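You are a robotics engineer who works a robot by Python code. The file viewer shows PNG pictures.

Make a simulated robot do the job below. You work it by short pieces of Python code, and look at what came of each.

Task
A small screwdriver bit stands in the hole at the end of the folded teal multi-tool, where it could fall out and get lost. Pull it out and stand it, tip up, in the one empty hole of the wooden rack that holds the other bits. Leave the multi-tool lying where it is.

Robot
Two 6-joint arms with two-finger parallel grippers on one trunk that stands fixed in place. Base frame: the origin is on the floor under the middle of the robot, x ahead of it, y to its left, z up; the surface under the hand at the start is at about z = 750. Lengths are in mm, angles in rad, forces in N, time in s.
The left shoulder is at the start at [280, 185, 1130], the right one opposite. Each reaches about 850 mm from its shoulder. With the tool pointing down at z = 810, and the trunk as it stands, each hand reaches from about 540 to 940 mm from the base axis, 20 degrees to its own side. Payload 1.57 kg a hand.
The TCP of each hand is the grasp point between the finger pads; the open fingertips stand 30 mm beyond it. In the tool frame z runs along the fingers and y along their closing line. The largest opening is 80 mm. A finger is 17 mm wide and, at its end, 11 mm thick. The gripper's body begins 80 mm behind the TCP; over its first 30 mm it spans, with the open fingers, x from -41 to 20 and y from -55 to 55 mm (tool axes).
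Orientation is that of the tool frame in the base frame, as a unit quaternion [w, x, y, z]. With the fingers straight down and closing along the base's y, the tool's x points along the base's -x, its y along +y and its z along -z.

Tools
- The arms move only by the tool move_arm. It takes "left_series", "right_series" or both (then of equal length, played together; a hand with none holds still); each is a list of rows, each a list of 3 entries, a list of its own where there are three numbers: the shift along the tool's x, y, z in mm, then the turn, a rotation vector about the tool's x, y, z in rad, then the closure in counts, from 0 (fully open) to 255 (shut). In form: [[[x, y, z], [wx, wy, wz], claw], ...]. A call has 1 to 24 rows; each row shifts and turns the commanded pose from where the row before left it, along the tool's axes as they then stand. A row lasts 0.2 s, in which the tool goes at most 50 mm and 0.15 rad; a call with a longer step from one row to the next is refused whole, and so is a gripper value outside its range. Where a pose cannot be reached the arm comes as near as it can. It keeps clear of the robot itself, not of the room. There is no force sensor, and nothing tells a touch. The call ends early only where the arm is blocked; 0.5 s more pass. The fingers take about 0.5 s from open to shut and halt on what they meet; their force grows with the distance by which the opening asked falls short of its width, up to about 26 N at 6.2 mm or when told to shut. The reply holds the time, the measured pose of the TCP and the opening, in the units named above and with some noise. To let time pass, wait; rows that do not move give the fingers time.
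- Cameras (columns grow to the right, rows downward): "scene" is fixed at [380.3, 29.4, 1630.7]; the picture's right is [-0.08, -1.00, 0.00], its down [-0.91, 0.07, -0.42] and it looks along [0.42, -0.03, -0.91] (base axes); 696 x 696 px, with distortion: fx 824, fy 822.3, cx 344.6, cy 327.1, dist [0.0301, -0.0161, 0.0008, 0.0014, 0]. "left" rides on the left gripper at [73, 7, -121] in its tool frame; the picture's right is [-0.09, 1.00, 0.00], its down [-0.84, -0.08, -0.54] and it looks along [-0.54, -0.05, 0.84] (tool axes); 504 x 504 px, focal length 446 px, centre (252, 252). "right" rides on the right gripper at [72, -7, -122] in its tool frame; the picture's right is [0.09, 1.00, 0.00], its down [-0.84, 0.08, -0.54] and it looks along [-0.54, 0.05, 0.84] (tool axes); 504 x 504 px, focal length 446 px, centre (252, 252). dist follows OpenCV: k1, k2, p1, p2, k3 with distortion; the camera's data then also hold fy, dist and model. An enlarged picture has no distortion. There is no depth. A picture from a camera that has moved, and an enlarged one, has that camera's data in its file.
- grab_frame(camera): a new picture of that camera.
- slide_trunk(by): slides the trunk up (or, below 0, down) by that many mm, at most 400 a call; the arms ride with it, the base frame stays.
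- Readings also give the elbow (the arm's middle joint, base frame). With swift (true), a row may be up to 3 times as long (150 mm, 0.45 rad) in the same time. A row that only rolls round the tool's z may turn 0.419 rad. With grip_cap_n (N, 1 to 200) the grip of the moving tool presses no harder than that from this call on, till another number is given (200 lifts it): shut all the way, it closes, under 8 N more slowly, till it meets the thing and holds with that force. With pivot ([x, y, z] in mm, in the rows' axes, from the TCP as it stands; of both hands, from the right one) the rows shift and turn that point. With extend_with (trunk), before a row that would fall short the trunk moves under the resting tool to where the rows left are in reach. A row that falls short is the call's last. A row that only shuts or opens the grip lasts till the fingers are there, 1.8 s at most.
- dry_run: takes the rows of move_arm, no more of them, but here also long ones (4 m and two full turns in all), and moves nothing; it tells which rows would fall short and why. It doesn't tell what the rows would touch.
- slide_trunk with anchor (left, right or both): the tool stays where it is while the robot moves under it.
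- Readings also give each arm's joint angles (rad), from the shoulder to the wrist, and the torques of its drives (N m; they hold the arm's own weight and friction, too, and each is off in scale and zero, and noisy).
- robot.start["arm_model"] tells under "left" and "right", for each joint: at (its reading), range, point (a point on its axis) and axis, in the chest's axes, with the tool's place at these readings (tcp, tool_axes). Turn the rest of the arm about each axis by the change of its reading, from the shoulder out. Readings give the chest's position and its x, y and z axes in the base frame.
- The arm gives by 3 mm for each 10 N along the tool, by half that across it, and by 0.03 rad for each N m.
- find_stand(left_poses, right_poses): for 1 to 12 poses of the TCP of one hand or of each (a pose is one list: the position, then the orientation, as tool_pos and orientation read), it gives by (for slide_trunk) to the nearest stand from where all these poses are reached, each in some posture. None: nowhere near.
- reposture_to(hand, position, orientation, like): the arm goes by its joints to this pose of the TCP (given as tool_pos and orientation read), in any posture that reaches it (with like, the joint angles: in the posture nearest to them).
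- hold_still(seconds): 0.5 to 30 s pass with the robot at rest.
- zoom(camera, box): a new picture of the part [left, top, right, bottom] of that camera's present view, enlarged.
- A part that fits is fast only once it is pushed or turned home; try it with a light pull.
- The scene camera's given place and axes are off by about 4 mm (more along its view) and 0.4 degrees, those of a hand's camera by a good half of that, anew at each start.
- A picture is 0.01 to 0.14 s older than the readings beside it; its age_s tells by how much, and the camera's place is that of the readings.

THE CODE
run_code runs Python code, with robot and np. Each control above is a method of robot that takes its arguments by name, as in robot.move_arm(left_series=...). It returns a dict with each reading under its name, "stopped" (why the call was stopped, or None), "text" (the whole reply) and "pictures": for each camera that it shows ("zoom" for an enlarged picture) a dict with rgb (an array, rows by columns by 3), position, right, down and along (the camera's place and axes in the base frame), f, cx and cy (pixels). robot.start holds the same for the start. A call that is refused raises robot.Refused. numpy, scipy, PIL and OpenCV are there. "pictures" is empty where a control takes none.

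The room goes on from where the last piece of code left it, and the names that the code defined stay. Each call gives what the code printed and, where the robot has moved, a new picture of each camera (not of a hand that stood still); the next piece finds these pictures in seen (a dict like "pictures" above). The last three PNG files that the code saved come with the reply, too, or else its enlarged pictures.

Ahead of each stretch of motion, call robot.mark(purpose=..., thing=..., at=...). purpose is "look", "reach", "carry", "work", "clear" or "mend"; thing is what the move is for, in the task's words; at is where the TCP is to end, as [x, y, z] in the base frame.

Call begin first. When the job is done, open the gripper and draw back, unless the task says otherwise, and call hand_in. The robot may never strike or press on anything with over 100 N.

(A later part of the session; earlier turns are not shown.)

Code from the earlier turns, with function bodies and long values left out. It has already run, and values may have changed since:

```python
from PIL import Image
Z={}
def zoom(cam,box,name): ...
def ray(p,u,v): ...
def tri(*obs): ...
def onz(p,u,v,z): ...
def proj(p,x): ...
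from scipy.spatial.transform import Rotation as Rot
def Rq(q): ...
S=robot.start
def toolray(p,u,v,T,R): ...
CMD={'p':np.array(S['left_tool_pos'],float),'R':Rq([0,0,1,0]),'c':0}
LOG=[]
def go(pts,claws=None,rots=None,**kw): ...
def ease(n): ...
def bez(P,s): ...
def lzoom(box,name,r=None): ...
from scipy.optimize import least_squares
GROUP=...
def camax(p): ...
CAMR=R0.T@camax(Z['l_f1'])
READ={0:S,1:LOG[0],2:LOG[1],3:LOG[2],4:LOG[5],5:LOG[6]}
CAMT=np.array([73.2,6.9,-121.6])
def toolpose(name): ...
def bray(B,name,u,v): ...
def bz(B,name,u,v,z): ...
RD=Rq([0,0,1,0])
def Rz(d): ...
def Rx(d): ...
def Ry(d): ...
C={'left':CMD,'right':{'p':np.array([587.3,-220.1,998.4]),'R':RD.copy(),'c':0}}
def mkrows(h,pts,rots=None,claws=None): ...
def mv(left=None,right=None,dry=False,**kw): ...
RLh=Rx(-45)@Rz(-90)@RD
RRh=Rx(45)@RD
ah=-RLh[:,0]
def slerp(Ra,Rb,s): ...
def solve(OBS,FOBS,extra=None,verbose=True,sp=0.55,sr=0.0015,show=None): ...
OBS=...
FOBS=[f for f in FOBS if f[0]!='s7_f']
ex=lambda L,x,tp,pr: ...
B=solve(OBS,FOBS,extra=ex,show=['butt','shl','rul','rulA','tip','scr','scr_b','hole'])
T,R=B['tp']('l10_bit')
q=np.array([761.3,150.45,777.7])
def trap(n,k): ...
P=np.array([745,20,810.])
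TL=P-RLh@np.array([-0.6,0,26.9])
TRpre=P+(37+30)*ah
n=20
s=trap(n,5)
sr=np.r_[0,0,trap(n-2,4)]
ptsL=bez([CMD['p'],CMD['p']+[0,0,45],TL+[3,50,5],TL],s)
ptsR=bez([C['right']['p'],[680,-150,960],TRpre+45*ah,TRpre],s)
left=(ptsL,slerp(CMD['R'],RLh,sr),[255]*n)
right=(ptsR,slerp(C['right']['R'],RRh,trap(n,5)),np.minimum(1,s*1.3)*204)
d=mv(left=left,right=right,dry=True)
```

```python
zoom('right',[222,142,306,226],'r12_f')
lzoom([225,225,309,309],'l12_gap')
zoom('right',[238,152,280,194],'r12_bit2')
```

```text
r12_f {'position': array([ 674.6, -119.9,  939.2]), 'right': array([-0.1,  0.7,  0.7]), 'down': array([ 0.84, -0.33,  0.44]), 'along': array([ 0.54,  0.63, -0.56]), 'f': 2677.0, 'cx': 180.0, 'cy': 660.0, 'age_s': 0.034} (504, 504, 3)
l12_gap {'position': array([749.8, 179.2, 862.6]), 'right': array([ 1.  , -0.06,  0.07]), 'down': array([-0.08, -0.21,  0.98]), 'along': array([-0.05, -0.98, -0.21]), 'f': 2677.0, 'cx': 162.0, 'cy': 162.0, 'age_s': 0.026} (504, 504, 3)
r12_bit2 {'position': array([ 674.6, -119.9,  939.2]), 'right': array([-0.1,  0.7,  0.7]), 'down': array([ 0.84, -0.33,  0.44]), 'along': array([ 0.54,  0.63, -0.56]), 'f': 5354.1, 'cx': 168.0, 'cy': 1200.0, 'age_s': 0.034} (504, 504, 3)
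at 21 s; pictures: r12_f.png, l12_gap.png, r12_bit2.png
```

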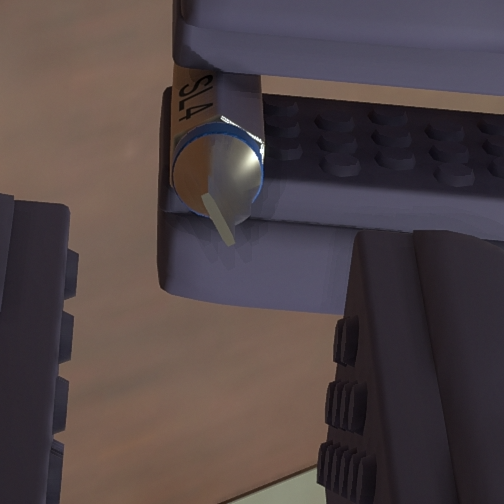

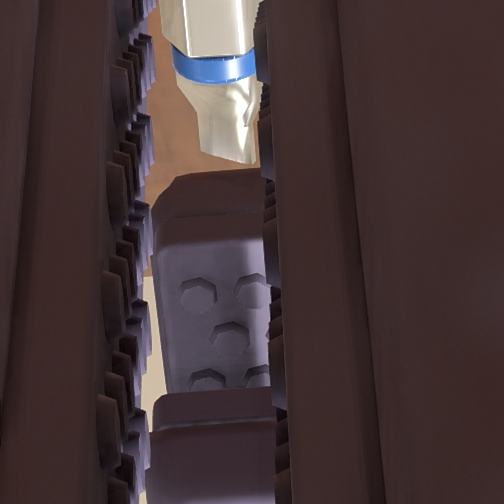

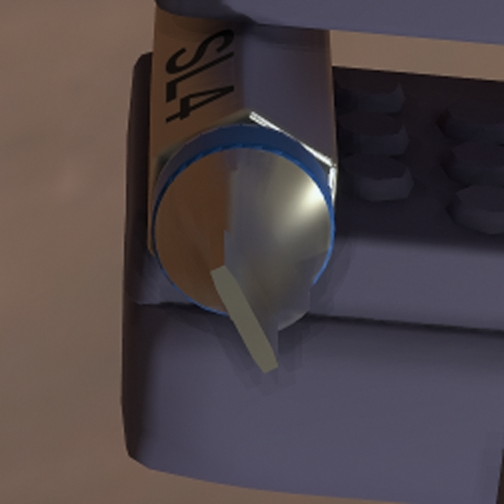

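```python
LCT=CAMT+B['x'][0:3];LCR=Rot.from_rotvec(B['x'][3:6]).as_matrix()@CAMR
SCo,SCM=B['cam']('s12_f') if False else (Z['s_bit']['position']+B['x'][6:9],Rot.from_rotvec(B['x'][9:12]).as_matrix()@camax(Z['s_bit']))
RCT0=np.array([72,-7,-121.6]);RCR0=Rq(S['right_orientation']).T@camax(S['pictures']['right'])
Z['r0']=S['pictures']['right']
im=Image.fromarray(Z['r0']['rgb']);W=Image.new('RGB',(1000,500))
W.paste(im.crop((110,150,160,200)).resize((500,500),Image.BICUBIC),(0,0));W.paste(im.crop((350,175,400,225)).resize((500,500),Image.BICUBIC),(500,0));W.save('r0_f.png')
def pin(p,o,M,X):
    d=M.T@(np.array(X,float)-o);return np.array([p['cx']+p['f']*d[0]/d[2],p['cy']+p['f']*d[1]/d[2]])
def lray(name,u,v):
    p=Z[name];d=LCR@np.array([(u-p['cx'])/p['f'],(v-p['cy'])/p['f'],1]);return LCT,d
for nm,pic,u,v,z in [('butt top','l12_bit',240.5,233,23.7),('butt bot','l12_bit',243,186,30.05),('shl','l12_bit',259,445,23.7),('tip','l12_gap',227.5,157.5,26.9)]:
    o,d=lray(pic,u,v);print(nm,o+d*(z-o[2])/d[2])
for nm,pic,u,v,z in [('far pad corner','l12_gap',158,243,26.9+8.5),('near pad corner','l12_gap',153,397,26.9-8.5)]:
    o,d=lray(pic,u,v);print(nm,o+d*(z-o[2])/d[2])
r=LOG[-1]
Tl,Rl=np.array(r['left_tool_pos']),Rq(r['left_orientation']);Tr,Rr=np.array(r['right_tool_pos']),Rq(r['right_orientation'])
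print('right tips in left frame by readings',Rl.T@(Tr+Rr[:,2]*30-Tl));print(Rl.T@Rr)
Rl2=camax(Z['l12_bit'])@CAMR.T;Tl2=Z['l12_bit']['position']-Rl2@CAMT;Rr2=camax(Z['r12_f'])@RCR0.T;Tr2=Z['r12_f']['position']-Rr2@RCT0
print(Tl2,Tr2,Rl2.T@(Tr2+Rr2[:,2]*30-Tl2))
```

```text
butt top [-0.75 -0.07 23.7 ]
butt bot [-0.64  0.15 30.05]
shl [-15.71  -0.21  23.7 ]
tip [-25.57  -0.29  26.9 ]
far pad corner [-37.88  -6.16  35.4 ]
near pad corner [-38.56  -6.49  18.4 ]
right tips in left frame by readings [-40.19   2.22  25.77]
[[ 0.  0.  1.]
 [-1. -0.  0.]
 [ 0. -1.  0.]]
[743.21  41.37 828.65] [746.62 -28.85 858.31] [-40.58   3.29  28.77]
at 21 s; pictures: r0_f.png
```

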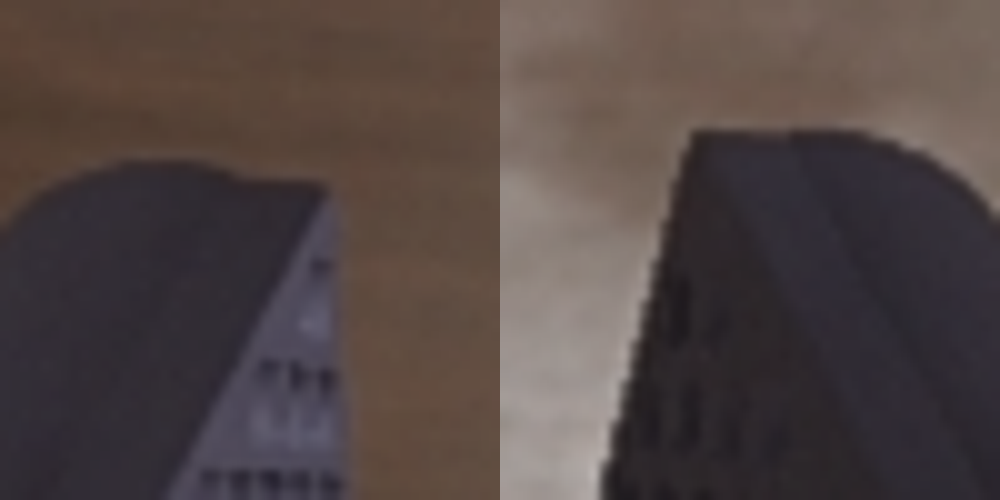

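```python
RFO=[('r0',-1,80.2,143.3,168.3,0.4),('r0',1,80.2,369.3,187.8,0.4),('r12_f',-1,15.5,70,205,1.5),('r12_f',1,15.5,355.5,230,1.5)]
def hfit(views,show=True):
    # x: rcam(6), bit tip in left frame(3), then per view: rel pose(6), left pose err(3)
    nv=len(views)
    def unpack(x,k):
        v=views[k];e=x[9+9*k:18+9*k]
        return v['t']+e[:3],Rot.from_rotvec(e[3:6]).as_matrix()@v['R'],v['Tl']+e[6:9]
    def res(x):
        ro=RCT0+x[:3];rM=Rot.from_rotvec(x[3:6]).as_matrix()@RCR0;tip=x[6:9];out=[];lab=[]
        for pic,sd,op,u,v,s in RFO: out+=list((pin(Z[pic],ro,rM,[8.5,sd*(op/2+0.73),30])-[u,v])/s);lab+=[pic+' f']*2
        for k,vw in enumerate(views):
            t,R,Tl_=unpack(x,k)
            for pic,fr,X,u,v,s in vw['obs']:
                X=np.array(X,float)
                XL={'tip':tip+X,'L':X,'R':t+R@X}[fr]
                if pic[0]=='l': q=pin(Z[pic],LCT,LCR,XL)
                elif pic[0]=='r': q=pin(Z[pic],ro,rM,R.T@(XL-t))
                else: q=pin(Z[pic],SCo,SCM,Tl_+vw['Rl']@XL)
                out+=list((q-[u,v])/s);lab+=[pic+' '+fr+str(X)]*2
            e=x[9+9*k:18+9*k];out+=list(e[:3]/2)+list(e[3:6]/0.003)+list(e[6:9]/1.5)
        out+=list(x[:3]/2.3)+list(x[3:6]/0.004)+list((tip-[-25.6,-0.2,26.9])/0.4)
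        res.lab=lab
        return np.array(out)
    o=least_squares(res,np.r_[np.zeros(6),-25.6,-0.2,26.9,np.zeros(9*nv)],x_scale='jac');x=o.x
    sd=np.sqrt(np.diag(np.linalg.inv(o.jac.T@o.jac)))
    print('cost',o.cost,'rcam',x[:3],np.degrees(x[3:6]),'tip',x[6:9])
    for i in range(0,len(res.lab),2): print('   ',res.lab[i],o.fun[i:i+2])
    outs=[]
    for k in range(nv):
        t,R,_=unpack(x,k);print('view',k,'right fingertips in left frame',t+R[:,2]*30,sd[9+9*k:12+9*k],'bit tip in right frame',R.T@(x[6:9]-t),'butt',R.T@(x[6:9]+[25,0.1,0]-t),'rot err',np.degrees(x[12+9*k:15+9*k]));outs.append((t,R))
    return x,outs
def mkview(r,lp,rp,obs):
    Rl=camax(Z[lp])@CAMR.T;Tl=0.5*(Z[lp]['position']-Rl@CAMT+r['left_tool_pos'])
    Rr=camax(Z[rp])@RCR0.T;Tr=0.5*(Z[rp]['position']-Rr@RCT0+r['right_tool_pos'])
    return dict(t=Rl.T@(Tr-Tl),R=Rl.T@Rr,Tl=Tl,Rl=Rl,obs=obs)
h=15.5/2+0.73;hl=3.1+0.73
V1=mkview(LOG[-1],'l12_bit','r12_f',[('r12_bit2','tip',[0,0,0],244.5,319.5,1.5),('l12_gap','tip',[0,0,0],227.5,157.5,2),('s12_f','tip',[0,0,0],260,257.5,1.5),
('r12_bit2','tip',[9.9,-3.6,0],252,114,4),
('l12_gap','R',[8.5,-h,30],157,243,3),('l12_gap','R',[8.5,h,30],152,396,3),
('s12_f','R',[8.5,-h,30],370,275,3),('s12_f','R',[-8.5,-h,30],363,205,8),('s12_f','L',[-8.5,-hl,30],196,320,3)])
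HX,HO=hfit([V1])
```

```text
cost 15.596060283101435 rcam [ 0.16 -0.74  2.19] [0.06 0.07 0.02] tip [-25.61  -0.36  27.06]
    r0 f [-0.5  -0.03]
    r0 f [-0.25  0.06]
    r12_f f [ 1.41 -0.07]
    r12_f f [-1.13 -0.51]
    r12_bit2 tip[0. 0. 0.] [0.13 1.09]
    l12_gap tip[0. 0. 0.] [-0.49 -0.35]
    s12_f tip[0. 0. 0.] [-0.11  0.16]
    r12_bit2 tip[ 9.9 -3.6  0. ] [-0.11 -2.18]
    l12_gap R[ 8.5  -8.48 30.  ] [-0.08  1.81]
    l12_gap R[ 8.5   8.48 30.  ] [ 1.04 -0.95]
    s12_f R[ 8.5  -8.48 30.  ] [-0.21  0.91]
    s12_f R[-8.5  -8.48 30.  ] [-0.42 -3.42]
    s12_f L[-8.5  -3.83 30.  ] [0.71 0.05]
view 0 right fingertips in left frame [-39.24   2.1   28.15] [0.26 0.16 0.3 ] bit tip in right frame [ 2.48  1.06 43.63] butt [ 2.43  0.99 68.63] rot err [-0.03  0.05 -0.03]
at 21 s; pictures: none, as the robot has not moved
```

```python
robot.mark(purpose='mend',thing='screwdriver bit: take its hex shank with the right hand',at=[742.6,-5.8,837.3])
s=ease(5)
p0=C['right']['p'].copy()
q=p0+RRh@np.array([2.45,1.05,25.0])
pts=bez([p0,p0+RRh@np.array([2.45,1.05,8]),q],s)
r=mv(right=(pts,None,204+s*12))
zoom('right',[216,152,300,236],'r13_f')
lzoom([220,185,304,269],'l13_gap')
zoom('scene',[295,305,375,385],'s13_f')
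```

```text
right_series max step 7.795867575995486 0.0
clock: 22.7
left_tool_pos: [744.5, 40.1, 827.2]
left_orientation: [0.273, 0.652, 0.654, -0.271]
left_opening: 6.2
left_joint angles: [0.033, 1.129, 0.0, 1.59, 1.161, 0.883, -2.583]
left_joint torques: [0.17, -20.46, -0.02, -3.23, 0.43, 0.65, 0.01]
left_elbow: [594.7, 196.2, 1235.7]
right_tool_pos: [742.4, -8.4, 840.9]
right_orientation: [0.0, -0.002, 0.924, 0.382]
right_opening: 13.0
right_joint angles: [-0.037, 1.094, 0.0, 1.611, 1.196, 0.86, -0.981]
right_joint torques: [-0.85, -15.98, -0.02, -3.36, 0.55, 0.45, -0.09]
right_elbow: [585.4, -172.8, 1250.3]
right joints allow a turn about the tool's z of: [4.014, -1.92]
trunk travel left (down, up): [-725.0, 265.0]
chest position: [280.4, 0.2, 1128.8]
chest axes: [[1.0, 0.0, -0.0001], [0.0, 1.0, 0.0], [0.0001, 0.0, 1.0]]
stopped None cmd {'right': array([742.55,  -8.96, 840.44])}
r13_f {'position': array([ 670.7, -101.5,  922.5]), 'right': array([-0.1,  0.7,  0.7]), 'down': array([ 0.84, -0.32,  0.44]), 'along': array([ 0.54,  0.63, -0.56]), 'f': 2677.0, 'cx': 216.0, 'cy': 600.0, 'age_s': 0.05} (504, 504, 3)
l13_gap {'position': array([749.7, 179.2, 862.7]), 'right': array([ 1.  , -0.06,  0.06]), 'down': array([-0.08, -0.21,  0.98]), 'along': array([-0.05, -0.98, -0.21]), 'f': 2677.0, 'cx': 192.0, 'cy': 402.0, 'age_s': 0.042} (504, 504, 3)
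s13_f {'position': array([ 380.3,   29.4, 1630.7]), 'right': array([-0.08, -1.  ,  0.  ]), 'down': array([-0.91,  0.07, -0.42]), 'along': array([ 0.42, -0.03, -0.91]), 'f': 7152.1, 'cx': 431.5, 'cy': 192.1, 'age_s': 0.028} (696, 696, 3)
at 23 s; pictures: scene, right, r13_f.png, l13_gap.png, s13_f.png
```

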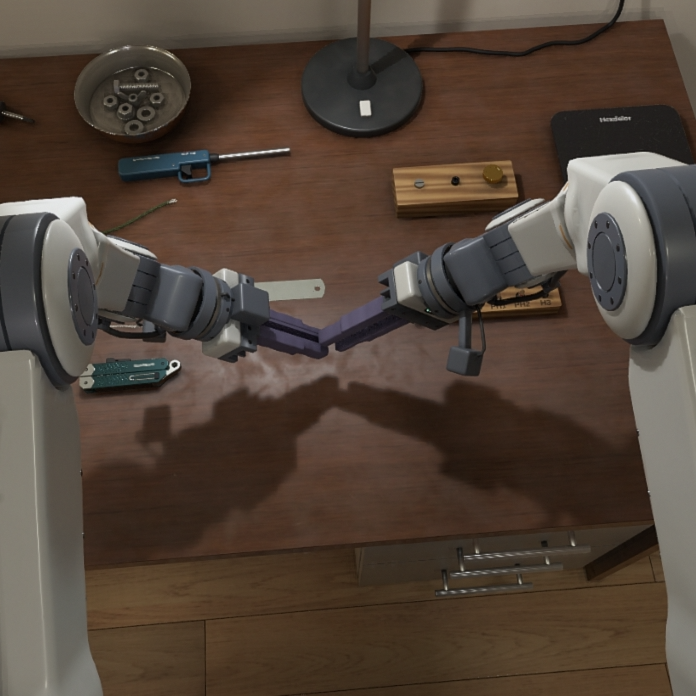

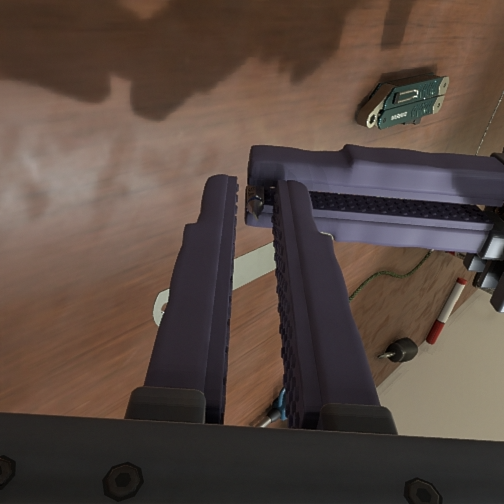

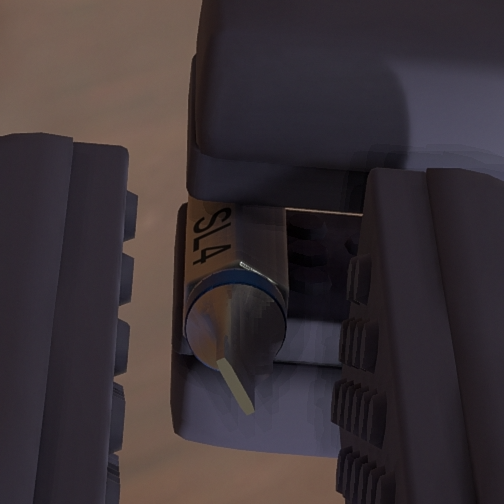

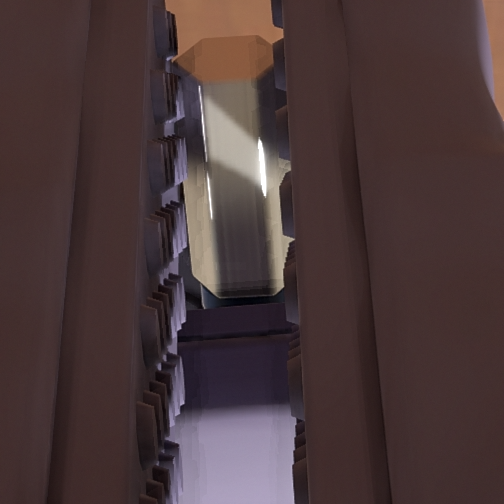

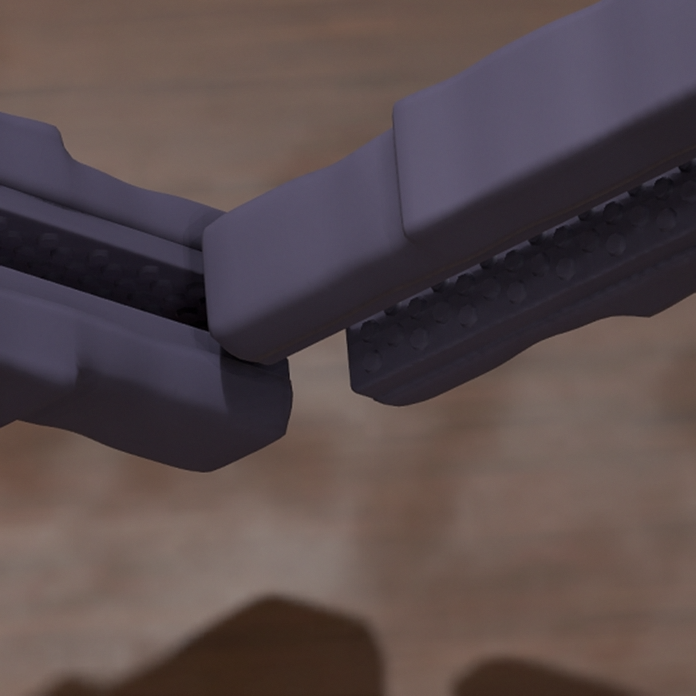

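```python
RFO+=[('r13_f',-1,13.0,129,147,1.5),('r13_f',1,13.0,369.5,168,1.5)]
h=13.0/2+0.73
V1['obs']=[o for o in V1['obs'] if not(o[0]=='s12_f' and o[2][0]==-8.5 and o[1]=='R')]
V2=mkview(LOG[-1],'l13_gap','r13_f',[('r13_f','tip',[0,0,0],236.5,386.5,1),('r13_f','tip',[9.9,-3.6,0],240,263,2.5),
('l13_gap','R',[0,h,30],237,306,[15,2]),('s13_f','R',[8.5,-h,30],352,391,3),('s13_f','L',[-8.5,-hl,30],289,359,3)])
HX,HO=hfit([V1,V2])
```

```text
cost 13.519203343539695 rcam [ 0.01 -0.76  2.08] [0.05 0.13 0.02] tip [-25.64  -0.34  27.11]
    r0 f [-0.39  0.07]
    r0 f [-0.3   0.16]
    r12_f f [1.49 0.09]
    r12_f f [-1.11 -0.35]
    r13_f f [ 0.06 -0.04]
    r13_f f [-0.21 -0.2 ]
    r12_bit2 tip[0. 0. 0.] [0.11 1.06]
    l12_gap tip[0. 0. 0.] [-0.39 -0.38]
    s12_f tip[0. 0. 0.] [-0.13 -0.24]
    r12_bit2 tip[ 9.9 -3.6  0. ] [-0.12 -2.12]
    l12_gap R[ 8.5  -8.48 30.  ] [0.13 1.85]
    l12_gap R[ 8.5   8.48 30.  ] [ 1.25 -0.92]
    s12_f R[ 8.5  -8.48 30.  ] [-0.2   0.63]
    s12_f L[-8.5  -3.83 30.  ] [ 0.6  -0.13]
    r13_f tip[0. 0. 0.] [ 0.54 -0.32]
    r13_f tip[ 9.9 -3.6  0. ] [ 0.47 -0.24]
    l13_gap R[ 0.    7.23 30.  ] [ 0.23 -0.12]
    s13_f R[ 8.5  -7.23 30.  ] [0.1  0.43]
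    s13_f L[-8.5  -3.83 30.  ] [ 0.06 -0.14]
view 0 right fingertips in left frame [-39.29   2.14  28.19] [0.24 0.16 0.27] bit tip in right frame [ 2.51  1.05 43.65] butt [ 2.46  0.99 68.65] rot err [-0.04  0.04 -0.02]
view 1 right fingertips in left frame [-14.18  -1.32  27.17] [0.19 0.16 0.25] bit tip in right frame [-1.    0.07 18.55] butt [-1.05  0.06 43.55] rot err [-0.   -0.   -0.05]
at 23 s; pictures: none, as the robot has not moved
```

```python
p0=C['right']['p'].copy()
q=p0+RRh@np.array([-0.5,0.05,4.6])
pts=bez([p0,q],ease(3))+[q,q,q]
r=mv(right=(pts,None,[218,220,222,224,255,255]),grip_cap_n=20)
zoom('right',[216,152,300,236],'r14_f')
lzoom([220,185,304,269],'l14_gap')
zoom('scene',[295,305,375,385],'s14_f')
```

```text
right_series max step 2.31368213028485 0.0
clock: 24.2
left_tool_pos: [744.5, 40.1, 827.0]
left_orientation: [0.272, 0.651, 0.654, -0.271]
left_opening: 6.2
left_joint angles: [0.033, 1.129, 0.0, 1.59, 1.161, 0.883, -2.583]
left_joint torques: [0.08, -20.7, -0.02, -3.26, 0.41, 0.74, 0.03]
left_elbow: [594.7, 196.2, 1235.7]
right_tool_pos: [743.4, -5.9, 837.7]
right_orientation: [0.0, -0.002, 0.924, 0.382]
right_opening: 5.4
right_joint angles: [-0.044, 1.105, 0.0, 1.602, 1.204, 0.857, -0.983]
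right_joint torques: [-0.43, -16.1, -0.03, -3.25, 0.45, 0.45, -0.05]
right_elbow: [590.1, -171.0, 1247.5]
right joints allow a turn about the tool's z of: [4.014, -1.92]
trunk travel left (down, up): [-725.0, 265.0]
chest position: [280.4, 0.2, 1128.8]
chest axes: [[1.0, 0.0, -0.0001], [0.0, 1.0, 0.0], [0.0001, 0.0, 1.0]]
stopped None cmd {'right': array([743.05,  -5.67, 837.22])}
r14_f {'position': array([672.7, -97.2, 918.1]), 'right': array([-0.1 ,  0.71,  0.7 ]), 'down': array([ 0.84, -0.32,  0.44]), 'along': array([ 0.54,  0.63, -0.56]), 'f': 2677.0, 'cx': 216.0, 'cy': 600.0, 'age_s': 0.032} (504, 504, 3)
l14_gap {'position': array([749.7, 179.1, 862.5]), 'right': array([ 1.  , -0.06,  0.06]), 'down': array([-0.08, -0.21,  0.98]), 'along': array([-0.05, -0.98, -0.21]), 'f': 2677.0, 'cx': 192.0, 'cy': 402.0, 'age_s': 0.024} (504, 504, 3)
s14_f {'position': array([ 380.3,   29.4, 1630.7]), 'right': array([-0.08, -1.  ,  0.  ]), 'down': array([-0.91,  0.07, -0.42]), 'along': array([ 0.42, -0.03, -0.91]), 'f': 7152.1, 'cx': 431.5, 'cy': 192.1, 'age_s': 0.043} (696, 696, 3)
at 24 s; pictures: scene, right, r14_f.png, l14_gap.png, s14_f.png
```

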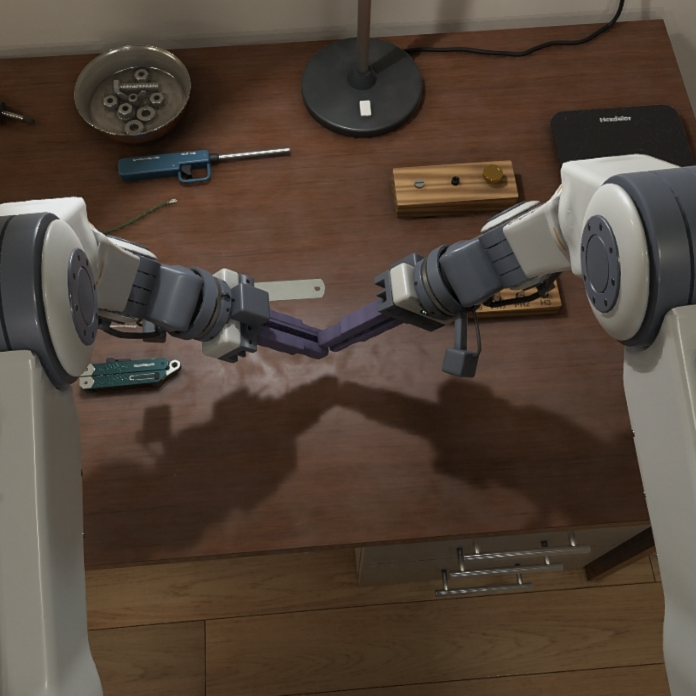

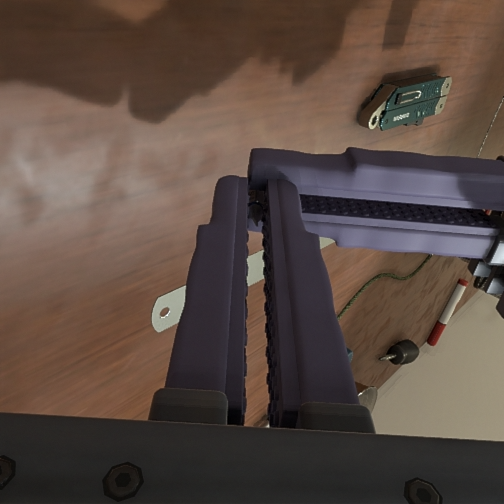

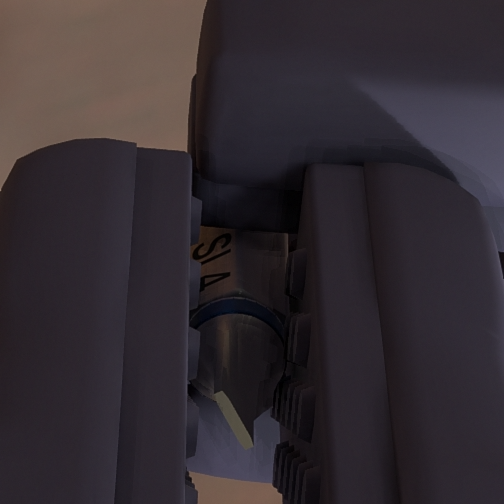

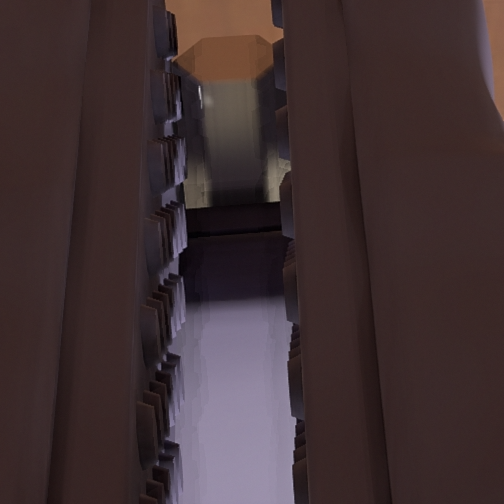

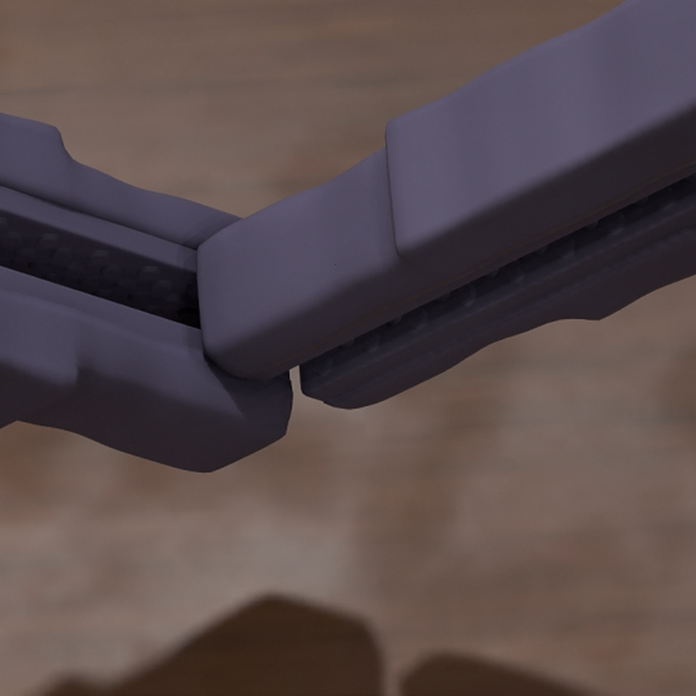

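```python
pl=C['left']['p'].copy();pr_=C['right']['p'].copy()
endL=np.array([740,120,862.])
robot.mark(purpose='clear',thing='left hand lets go of the screwdriver bit',at=[740,120,862])
s=ease(6)
ptsL=[pl,pl]+bez([pl,pl+[0,45,0],endL],s)
r=mv(left=(ptsL,None,[205,195]+list(195*(1-s))))
zoom('right',[216,152,300,236],'r15_f')
zoom('right',[236,172,278,214],'r15_bit')
p=r['pictures'].get('left') or robot.grab_frame(camera='left')['pictures']['left']
u,v=proj(p,[743.5,16,815]);print(u,v)
lzoom([int(u)-42,int(v)-42,int(u)+42,int(v)+42],'l15_bit')
```

```text
left_series max step 22.368077789028824 0.0
clock: 26.5
left_tool_pos: [740.2, 118.6, 863.2]
left_orientation: [0.274, 0.652, 0.654, -0.27]
left_opening: 79.8
left_joint angles: [0.201, 1.047, 0.0, 1.613, 0.998, 0.976, -2.564]
left_joint torques: [0.5, -20.73, -0.12, -3.11, 0.36, 0.73, 0.02]
left_elbow: [575.7, 247.4, 1263.5]
right_tool_pos: [743.5, -5.9, 837.6]
right_orientation: [0.0, -0.002, 0.924, 0.382]
right_opening: 5.4
right_joint angles: [-0.045, 1.105, 0.0, 1.602, 1.204, 0.857, -0.983]
right_joint torques: [-0.59, -16.55, -0.01, -3.09, 0.47, 0.55, -0.04]
right_elbow: [590.1, -171.0, 1247.5]
left joints allow a turn about the tool's z of: [0.349, -5.585]
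trunk travel left (down, up): [-725.0, 265.0]
chest position: [280.4, 0.2, 1128.8]
chest axes: [[1.0, -0.0001, -0.0001], [0.0001, 1.0, 0.0], [0.0001, 0.0, 1.0]]
stopped None cmd {'left': array([740., 120., 862.])}
r15_f {'position': array([672.7, -97.1, 918. ]), 'right': array([-0.1 ,  0.71,  0.7 ]), 'down': array([ 0.84, -0.32,  0.44]), 'along': array([ 0.54,  0.63, -0.56]), 'f': 2677.0, 'cx': 216.0, 'cy': 600.0, 'age_s': 0.03} (504, 504, 3)
r15_bit {'position': array([672.7, -97.1, 918. ]), 'right': array([-0.1 ,  0.71,  0.7 ]), 'down': array([ 0.84, -0.32,  0.44]), 'along': array([ 0.54,  0.63, -0.56]), 'f': 5354.1, 'cx': 192.0, 'cy': 960.0, 'age_s': 0.03} (504, 504, 3)
266.3256201796476 197.23807706090358
l15_bit {'position': array([744.8, 256.3, 897.6]), 'right': array([ 1.  , -0.06,  0.07]), 'down': array([-0.08, -0.21,  0.98]), 'along': array([-0.05, -0.98, -0.21]), 'f': 2677.0, 'cx': 168.0, 'cy': 582.0, 'age_s': 0.022} (504, 504, 3)
at 27 s; pictures: scene, left, r15_f.png, r15_bit.png, l15_bit.png
```

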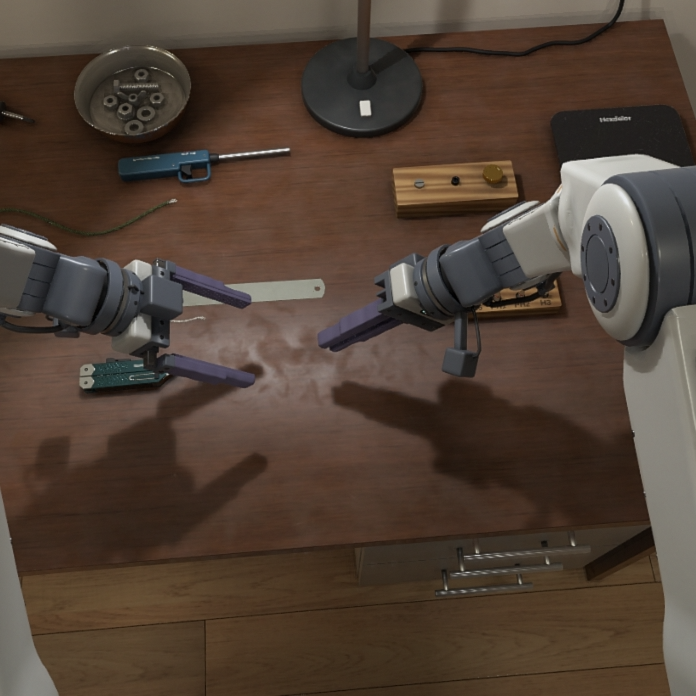

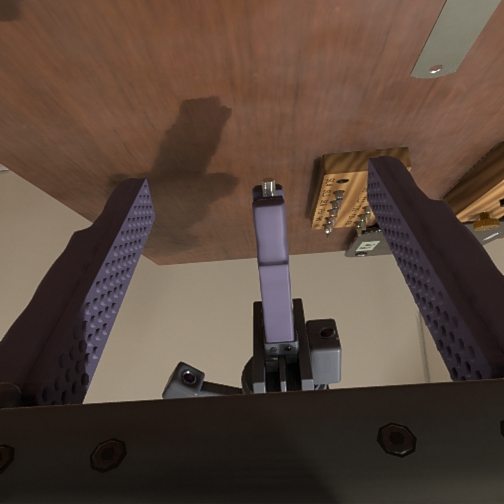

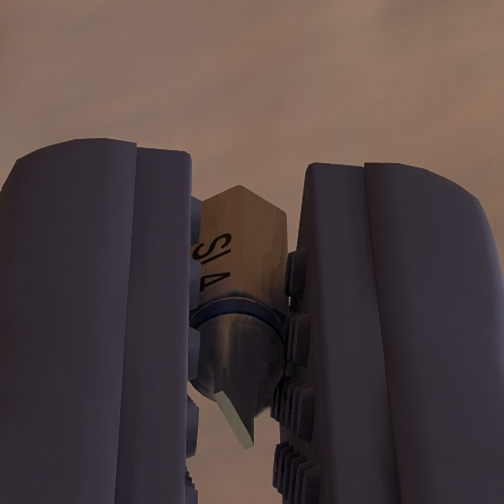

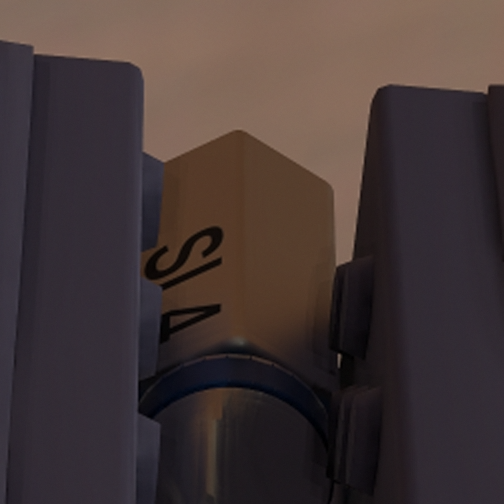

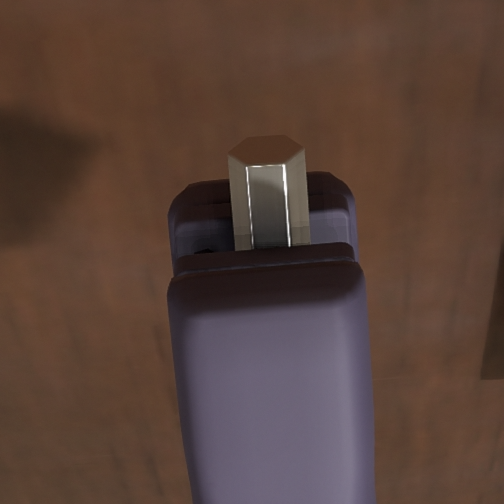

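```python
robot.mark(purpose='carry',thing='screwdriver bit to the empty hole of the rack',at=[806,-105,798])
n=11;s=trap(n,4)
pts=bez([C['right']['p'],[765,-40,855],[800,-98,862],[805.8,-105,838]],s)
r=mv(right=(pts,slerp(C['right']['R'],RD,s),None))
zoom('right',[222,145,306,229],'r16_f')
zoom('right',[238,140,280,182],'r16_hole')
lzoom([300,165,384,249],'l16_side')
```

```text
right_series max step 16.230506587918438 0.10207881034655956
clock: 29.2
left_tool_pos: [739.8, 118.7, 863.4]
left_orientation: [0.274, 0.652, 0.654, -0.27]
left_opening: 79.8
left_joint angles: [0.201, 1.045, 0.0, 1.614, 0.998, 0.976, -2.564]
left_joint torques: [0.13, -20.08, -0.07, -3.48, 0.46, 0.64, 0.0]
left_elbow: [575.7, 247.4, 1263.5]
right_tool_pos: [805.9, -104.4, 837.6]
right_orientation: [-0.001, 0.0, 1.0, -0.002]
right_opening: 5.4
right_joint angles: [-0.152, 1.089, 0.0, 1.297, -0.003, 0.759, 0.155]
right_joint torques: [-0.91, -17.21, -0.06, -4.56, 0.05, -0.15, -0.02]
right_elbow: [583.2, -135.2, 1251.7]
right joints allow a turn about the tool's z of: [2.793, -3.142]
trunk travel left (down, up): [-725.0, 265.0]
chest position: [280.4, 0.2, 1128.8]
chest axes: [[1.0, 0.0, -0.0001], [0.0, 1.0, 0.0], [0.0001, 0.0, 1.0]]
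stopped None cmd {'right': array([ 805.8, -105. ,  838. ])}
r16_f {'position': array([ 734.1, -112.4,  961.4]), 'right': array([-0.09,  1.  , -0.  ]), 'down': array([0.84, 0.08, 0.54]), 'along': array([ 0.54,  0.05, -0.84]), 'f': 2677.0, 'cx': 180.0, 'cy': 642.0, 'age_s': 0.044} (504, 504, 3)
r16_hole {'position': array([ 734.1, -112.4,  961.4]), 'right': array([-0.09,  1.  , -0.  ]), 'down': array([0.84, 0.08, 0.54]), 'along': array([ 0.54,  0.05, -0.84]), 'f': 5354.1, 'cx': 168.0, 'cy': 1344.0, 'age_s': 0.044} (504, 504, 3)
l16_side {'position': array([744.5, 256.4, 897.8]), 'right': array([ 1.  , -0.06,  0.07]), 'down': array([-0.08, -0.21,  0.98]), 'along': array([-0.05, -0.98, -0.21]), 'f': 2677.0, 'cx': -288.0, 'cy': 522.0, 'age_s': 0.036} (504, 504, 3)
at 29 s; pictures: scene, right, r16_f.png, r16_hole.png, l16_side.png
```

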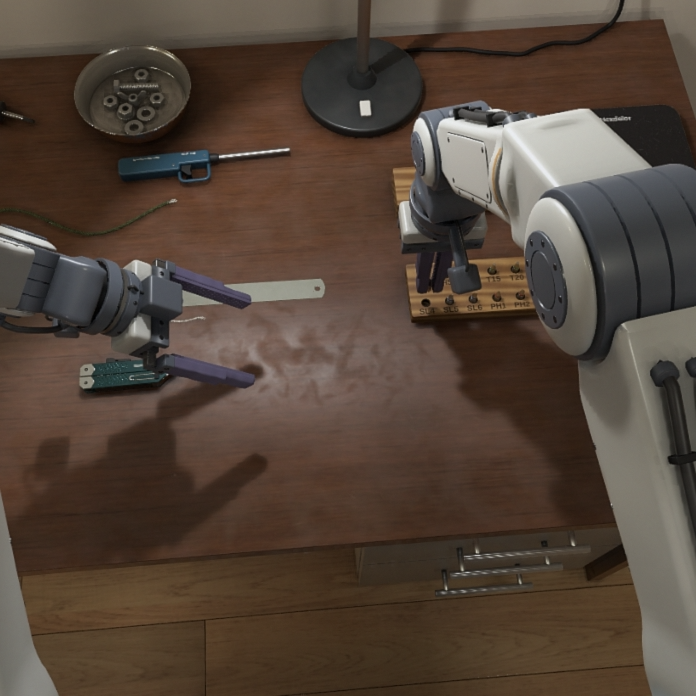

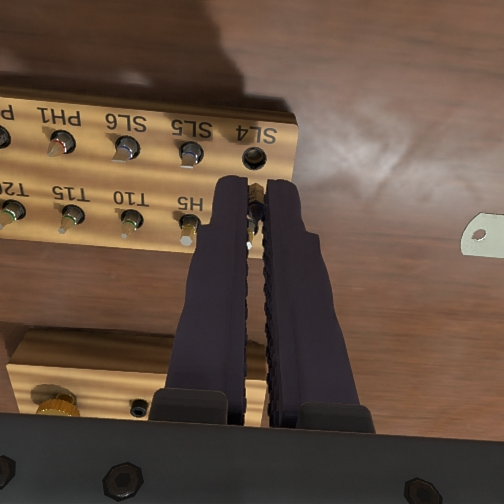

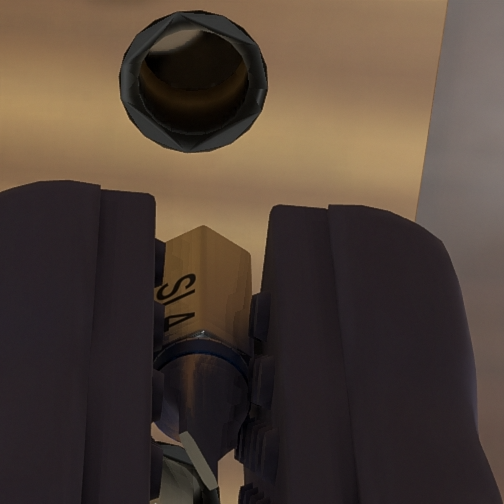

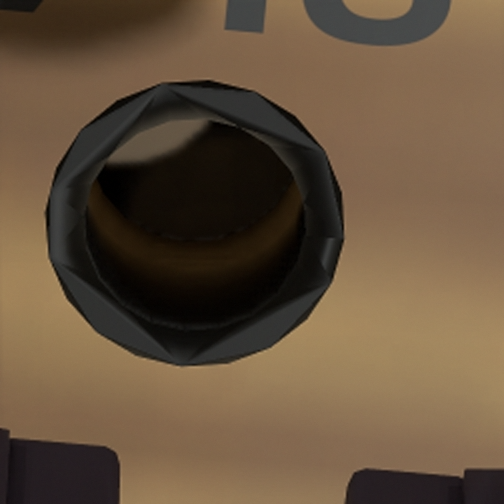

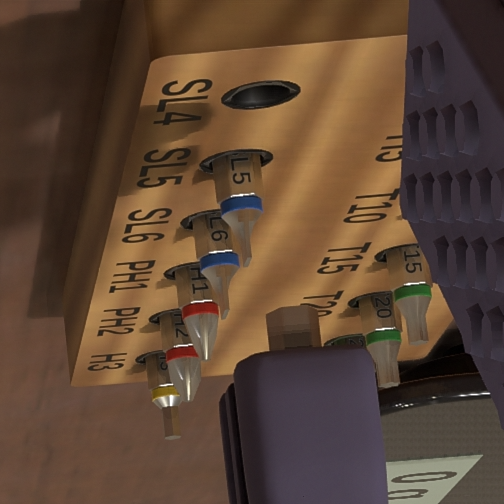

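```python
RCT=RCT0+HX[:3];RCR=Rot.from_rotvec(HX[3:6]).as_matrix()@RCR0
def hcam(name,r):
    p=Z[name]
    if name[0]=='l':
        R=camax(p)@CAMR.T;T=0.5*(p['position']-R@CAMT+r['left_tool_pos']);return T+R@LCT,R@LCR,T,R
    R=camax(p)@RCR0.T;T=0.5*(p['position']-R@RCT0+r['right_tool_pos']);return T+R@RCT,R@RCR,T,R
def rel(r,robs,lobs,x0):
    # unknown: hole(3), butt(3), left camera shift(3); robs/lobs: (pic, which, offset, u, v, sigma)
    def res(x):
        out=[]
        for pic,w,off,u,v,s in robs+lobs:
            o,M,T,R=hcam(pic,r)
            if pic[0]=='l': o=o+x[6:9]
            X=(x[0:3] if w=='hole' else x[3:6])+off
            out+=list((pin(Z[pic],o,M,X)-[u,v])/s)
        o,M,T,R=hcam(robs[0][0],r)
        out+=list(x[6:9]/2)+list((R.T@(x[3:6]-T)-[-0.3,0,39])/[0.6,0.3,0.5])
        return np.array(out)
    o=least_squares(res,np.r_[x0,x0+[0,0,20],0,0,0]);x=o.x
    _,_,T,R=hcam(robs[0][0],r)
    print('res',o.fun);print('hole',x[:3],'butt',x[3:6],'shift',x[6:9]);print('hole-butt',x[:3]-x[3:6],'butt in tool',R.T@(x[3:6]-T),'T',T,'axis',np.degrees(R[:2,2]))
    return x
z3=np.zeros(3)
X=rel(LOG[-1],[('r16_hole','hole',z3,195,223,1.5),('r16_f','butt',np.array([-3.62,0,0.1]),204,225,1),('r16_f','butt',np.array([-1.8,3.15,0.1]),251,253.5,1.5),
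 ('r16_f','hole',np.array([0.05,-28,15.9]),0,0,1e9)],
 [('l16_side','hole',z3,260.5,94.5,0.7),('l16_side','butt',z3,291.5,312.5,[0.7,1.5])],np.array([806.6,-105,766.5]))
lzoom([328,196,368,236],'l16_b')
lzoom([323,161,363,201],'l16_h')
```

```text
res [-0.02  0.31  0.25 -0.87 -0.41  0.68 -0.    0.   -0.53 -0.15  0.52  0.32  0.1   0.34  0.2  -0.47  0.15 -0.3 ]
hole [ 805.74 -105.65  767.45] butt [ 806.55 -105.23  799.82] shift [0.19 0.68 0.4 ]
hole-butt [ -0.81  -0.42 -32.38] butt in tool [-0.58  0.05 38.85] T [ 805.98 -105.15  838.68] axis [-0.02 -0.19]
l16_b {'position': array([744.5, 256.4, 897.8]), 'right': array([ 1.  , -0.06,  0.07]), 'down': array([-0.08, -0.21,  0.98]), 'along': array([-0.05, -0.98, -0.21]), 'f': 5621.8, 'cx': -957.6, 'cy': 705.6, 'age_s': 0.036} (504, 504, 3)
l16_h {'position': array([744.5, 256.4, 897.8]), 'right': array([ 1.  , -0.06,  0.07]), 'down': array([-0.08, -0.21,  0.98]), 'along': array([-0.05, -0.98, -0.21]), 'f': 5621.8, 'cx': -894.6, 'cy': 1146.6, 'age_s': 0.036} (504, 504, 3)
at 29 s; pictures: l16_b.png, l16_h.png
```

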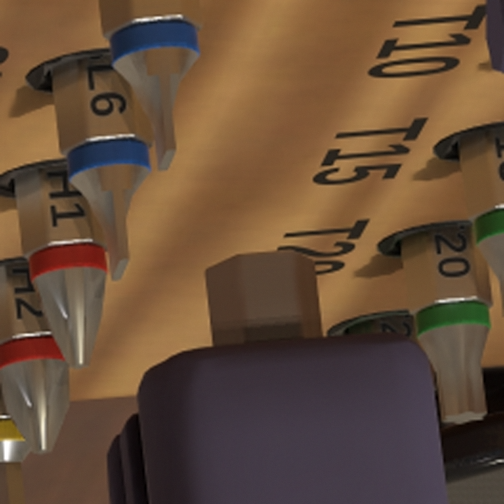

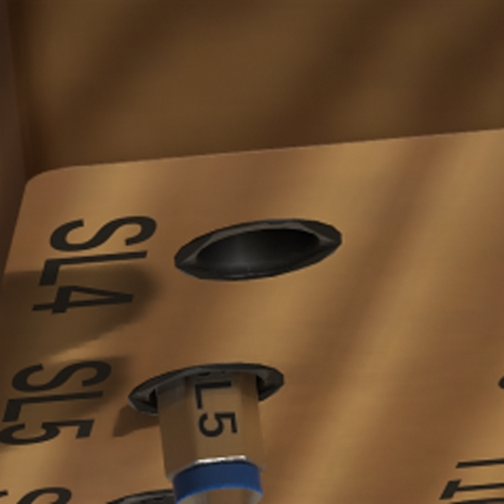

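```python
zoom('right',[170,105,296,231],'r16_lab');r16=LOG[-1];X16=X.copy()
p0=C['right']['p'].copy();q=p0+[-0.8,-0.4,-29.8]
pts=bez([p0,p0+[-0.8,-0.4,-10],q],ease(6))
r=mv(right=(pts,None,None))
zoom('right',[170,125,296,251],'r17_lab')
zoom('right',[236,165,278,207],'r17_bit')
lzoom([323,161,363,201],'l17_h')
```

```text
r16_lab {'position': array([ 734.1, -112.4,  961.4]), 'right': array([-0.09,  1.  , -0.  ]), 'down': array([0.84, 0.08, 0.54]), 'along': array([ 0.54,  0.05, -0.84]), 'f': 1784.7, 'cx': 328.0, 'cy': 588.0, 'age_s': 0.044} (504, 504, 3)
right_series max step 7.455416543239173 0.0
clock: 30.7
left_tool_pos: [739.8, 118.7, 863.4]
left_orientation: [0.274, 0.652, 0.654, -0.27]
left_opening: 79.8
left_joint angles: [0.201, 1.045, 0.0, 1.614, 0.998, 0.976, -2.564]
left_joint torques: [0.17, -20.11, 0.02, -3.34, 0.48, 0.64, 0.01]
left_elbow: [575.7, 247.4, 1263.5]
right_tool_pos: [805.9, -104.1, 807.8]
right_orientation: [-0.001, 0.0, 1.0, -0.001]
right_opening: 5.4
right_joint angles: [-0.152, 1.155, 0.0, 1.274, -0.003, 0.714, 0.154]
right_joint torques: [-0.15, -17.38, 0.1, -4.39, 0.17, -0.13, -0.09]
right_elbow: [594.1, -138.5, 1229.9]
right joints allow a turn about the tool's z of: [2.793, -3.142]
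trunk travel left (down, up): [-725.0, 265.0]
chest position: [280.4, 0.2, 1128.8]
chest axes: [[1.0, 0.0, -0.0001], [0.0, 1.0, 0.0], [0.0001, 0.0, 1.0]]
stopped None cmd {'right': array([ 805. , -105.4,  808.2])}
r17_lab {'position': array([ 733.1, -112.5,  930.5]), 'right': array([-0.09,  1.  , -0.  ]), 'down': array([0.84, 0.08, 0.54]), 'along': array([ 0.54,  0.05, -0.84]), 'f': 1784.7, 'cx': 328.0, 'cy': 508.0, 'age_s': 0.026} (504, 504, 3)
r17_bit {'position': array([ 733.1, -112.5,  930.5]), 'right': array([-0.09,  1.  , -0.  ]), 'down': array([0.84, 0.08, 0.54]), 'along': array([ 0.54,  0.05, -0.84]), 'f': 5354.1, 'cx': 192.0, 'cy': 1044.0, 'age_s': 0.026} (504, 504, 3)
l17_h {'position': array([744.6, 256.4, 897.8]), 'right': array([ 1.  , -0.06,  0.07]), 'down': array([-0.08, -0.21,  0.98]), 'along': array([-0.05, -0.98, -0.21]), 'f': 5621.8, 'cx': -894.6, 'cy': 1146.6, 'age_s': 0.051} (504, 504, 3)
at 31 s; pictures: scene, right, r17_lab.png, r17_bit.png, l17_h.png
```

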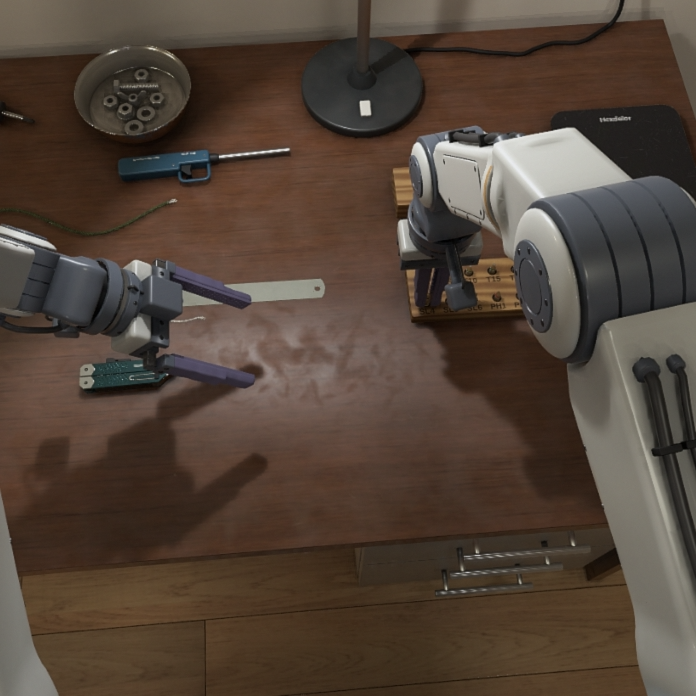

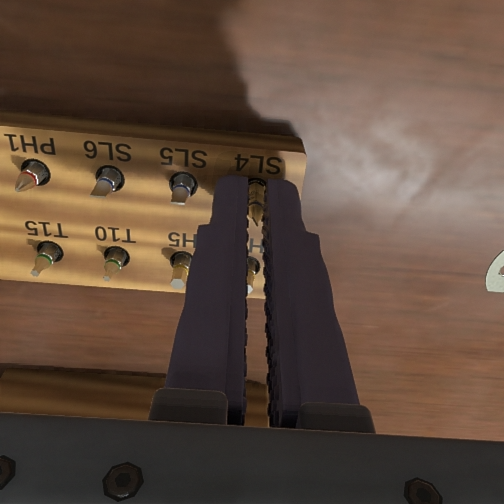

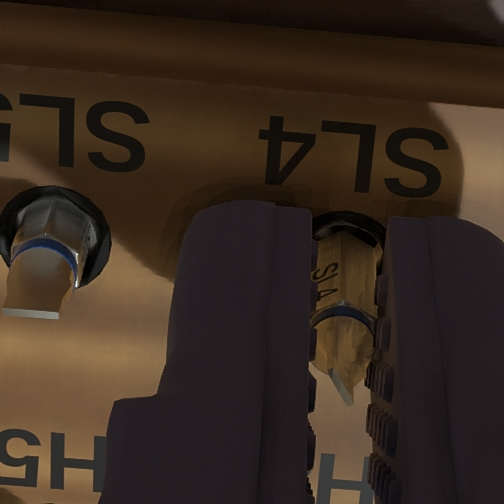

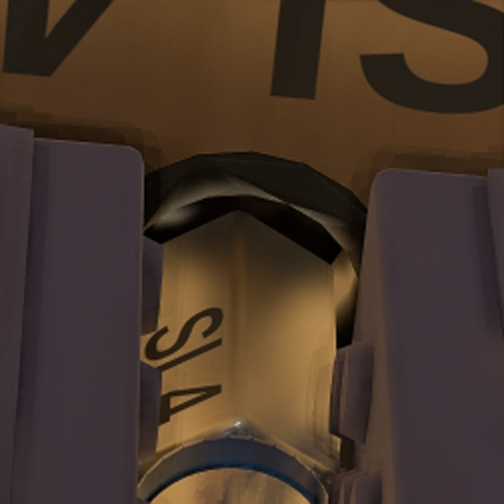

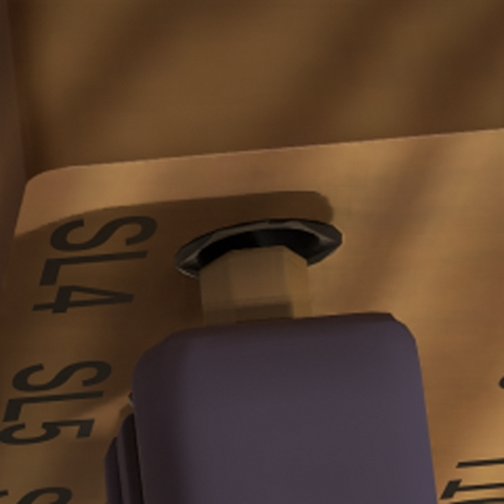

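```python
import cv2
def ortho(name,r,zp,x0,x1,y0,y1,res=0.05):
    o,M,_,_=hcam(name,r);p=Z[name]
    xs=np.arange(x0,x1,res);ys=np.arange(y0,y1,res);XX,YY=np.meshgrid(xs,ys,indexing='ij')
    D=(np.stack([XX,YY,np.full_like(XX,zp)],-1)-o)@M
    u=p['cx']+p['f']*D[...,0]/D[...,2]-0.5;v=p['cy']+p['f']*D[...,1]/D[...,2]-0.5
    g=cv2.remap(p['rgb'][...,0].astype(np.float32),u.astype(np.float32),v.astype(np.float32),cv2.INTER_LINEAR)
    g=np.log(g+5);return g-cv2.GaussianBlur(g,(0,0),20)
def holenow(name,r):
    hx,hy,hz=X16[:3]
    A=ortho('r16_lab',r16,hz-0.15,hx-17,hx-7,hy-10,hy+9);Bq=ortho(name,r,hz-0.15,hx-20,hx-4,hy-13,hy+12)
    m=cv2.matchTemplate(Bq,A,cv2.TM_CCOEFF_NORMED);i,j=np.unravel_index(m.argmax(),m.shape)
    d=np.array([i*0.05-3,j*0.05-3,0]);print('match',m.max(),d)
    o,M,_,_=hcam(name,r);return pin(Z[name],o,M,X16[:3]+d)
uv=holenow('r17_lab',LOG[-1]);print(uv)
X=rel(LOG[-1],[('r17_lab','hole',z3,uv[0],uv[1],0.7),('r17_bit','butt',np.array([-3.62,0,0.1]),238.5,209,2),('r17_bit','butt',np.array([-1.8,3.15,0.1]),333,265,3)],
 [('l17_h','hole',z3,258,249.5,1),('l17_h','butt',z3,253.5,265,[1,2])],np.array([806.6,-105,766.5]))
```

```text
match 0.9265879 [1.05 0.95 0.  ]
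[342.52 262.45]
res [-0.01  0.11  0.37 -0.85 -0.54  1.03 -0.1  -0.03  0.11  0.09  0.48 -0.04  0.33 -0.49  0.01 -0.12]
hole [ 806.37 -104.75  768.39] butt [ 806.01 -105.02  769.37] shift [ 0.97 -0.07  0.66]
hole-butt [ 0.36  0.27 -0.98] butt in tool [-0.59  0.   38.94] T [ 805.45 -104.93  808.31] axis [-0.05 -0.13]
at 31 s; pictures: none, as the robot has not moved
```

```python
p0=C['right']['p'].copy();q=p0+[0.35,0.25,-4.2]
r=mv(right=([p0+[0.3,0.2,-0.6],p0+[0.35,0.25,-2.2],q],None,None))
zoom('right',[170,125,296,251],'r18_lab')
zoom('right',[236,165,278,207],'r18_bit')
lzoom([323,161,363,201],'l18_h')
```

```text
right_series max step 2.0 0.0
clock: 31.8
left_tool_pos: [739.8, 118.7, 863.4]
left_orientation: [0.274, 0.652, 0.654, -0.27]
left_opening: 79.8
left_joint angles: [0.201, 1.045, 0.0, 1.614, 0.998, 0.976, -2.564]
left_joint torques: [0.17, -20.19, -0.11, -3.32, 0.48, 0.62, 0.01]
left_elbow: [575.7, 247.4, 1263.5]
right_tool_pos: [807.4, -104.9, 802.8]
right_orientation: [-0.001, 0.0, 1.0, -0.001]
right_opening: 5.4
right_joint angles: [-0.154, 1.168, 0.0, 1.265, -0.003, 0.71, 0.155]
right_joint torques: [-0.28, -17.41, 0.01, -4.64, 0.22, -0.13, -0.12]
right_elbow: [591.5, -138.1, 1225.2]
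right joints allow a turn about the tool's z of: [2.793, -3.142]
trunk travel left (down, up): [-725.0, 265.0]
chest position: [280.4, 0.2, 1128.8]
chest axes: [[1.0, 0.0, -0.0001], [0.0, 1.0, 0.0], [0.0001, 0.0, 1.0]]
stopped None cmd {'right': array([ 805.35, -105.15,  804.  ])}
r18_lab {'position': array([ 734.9, -111.2,  924.7]), 'right': array([-0.09,  1.  , -0.  ]), 'down': array([0.84, 0.08, 0.54]), 'along': array([ 0.54,  0.05, -0.84]), 'f': 1784.7, 'cx': 328.0, 'cy': 508.0, 'age_s': 0.041} (504, 504, 3)
r18_bit {'position': array([ 734.9, -111.2,  924.7]), 'right': array([-0.09,  1.  , -0.  ]), 'down': array([0.84, 0.08, 0.54]), 'along': array([ 0.54,  0.05, -0.84]), 'f': 5354.1, 'cx': 192.0, 'cy': 1044.0, 'age_s': 0.041} (504, 504, 3)
l18_h {'position': array([744.6, 256.4, 897.8]), 'right': array([ 1.  , -0.06,  0.07]), 'down': array([-0.08, -0.21,  0.98]), 'along': array([-0.05, -0.98, -0.21]), 'f': 5621.8, 'cx': -894.6, 'cy': 1146.6, 'age_s': 0.033} (504, 504, 3)
at 32 s; pictures: scene, right, r18_lab.png, r18_bit.png, l18_h.png
```

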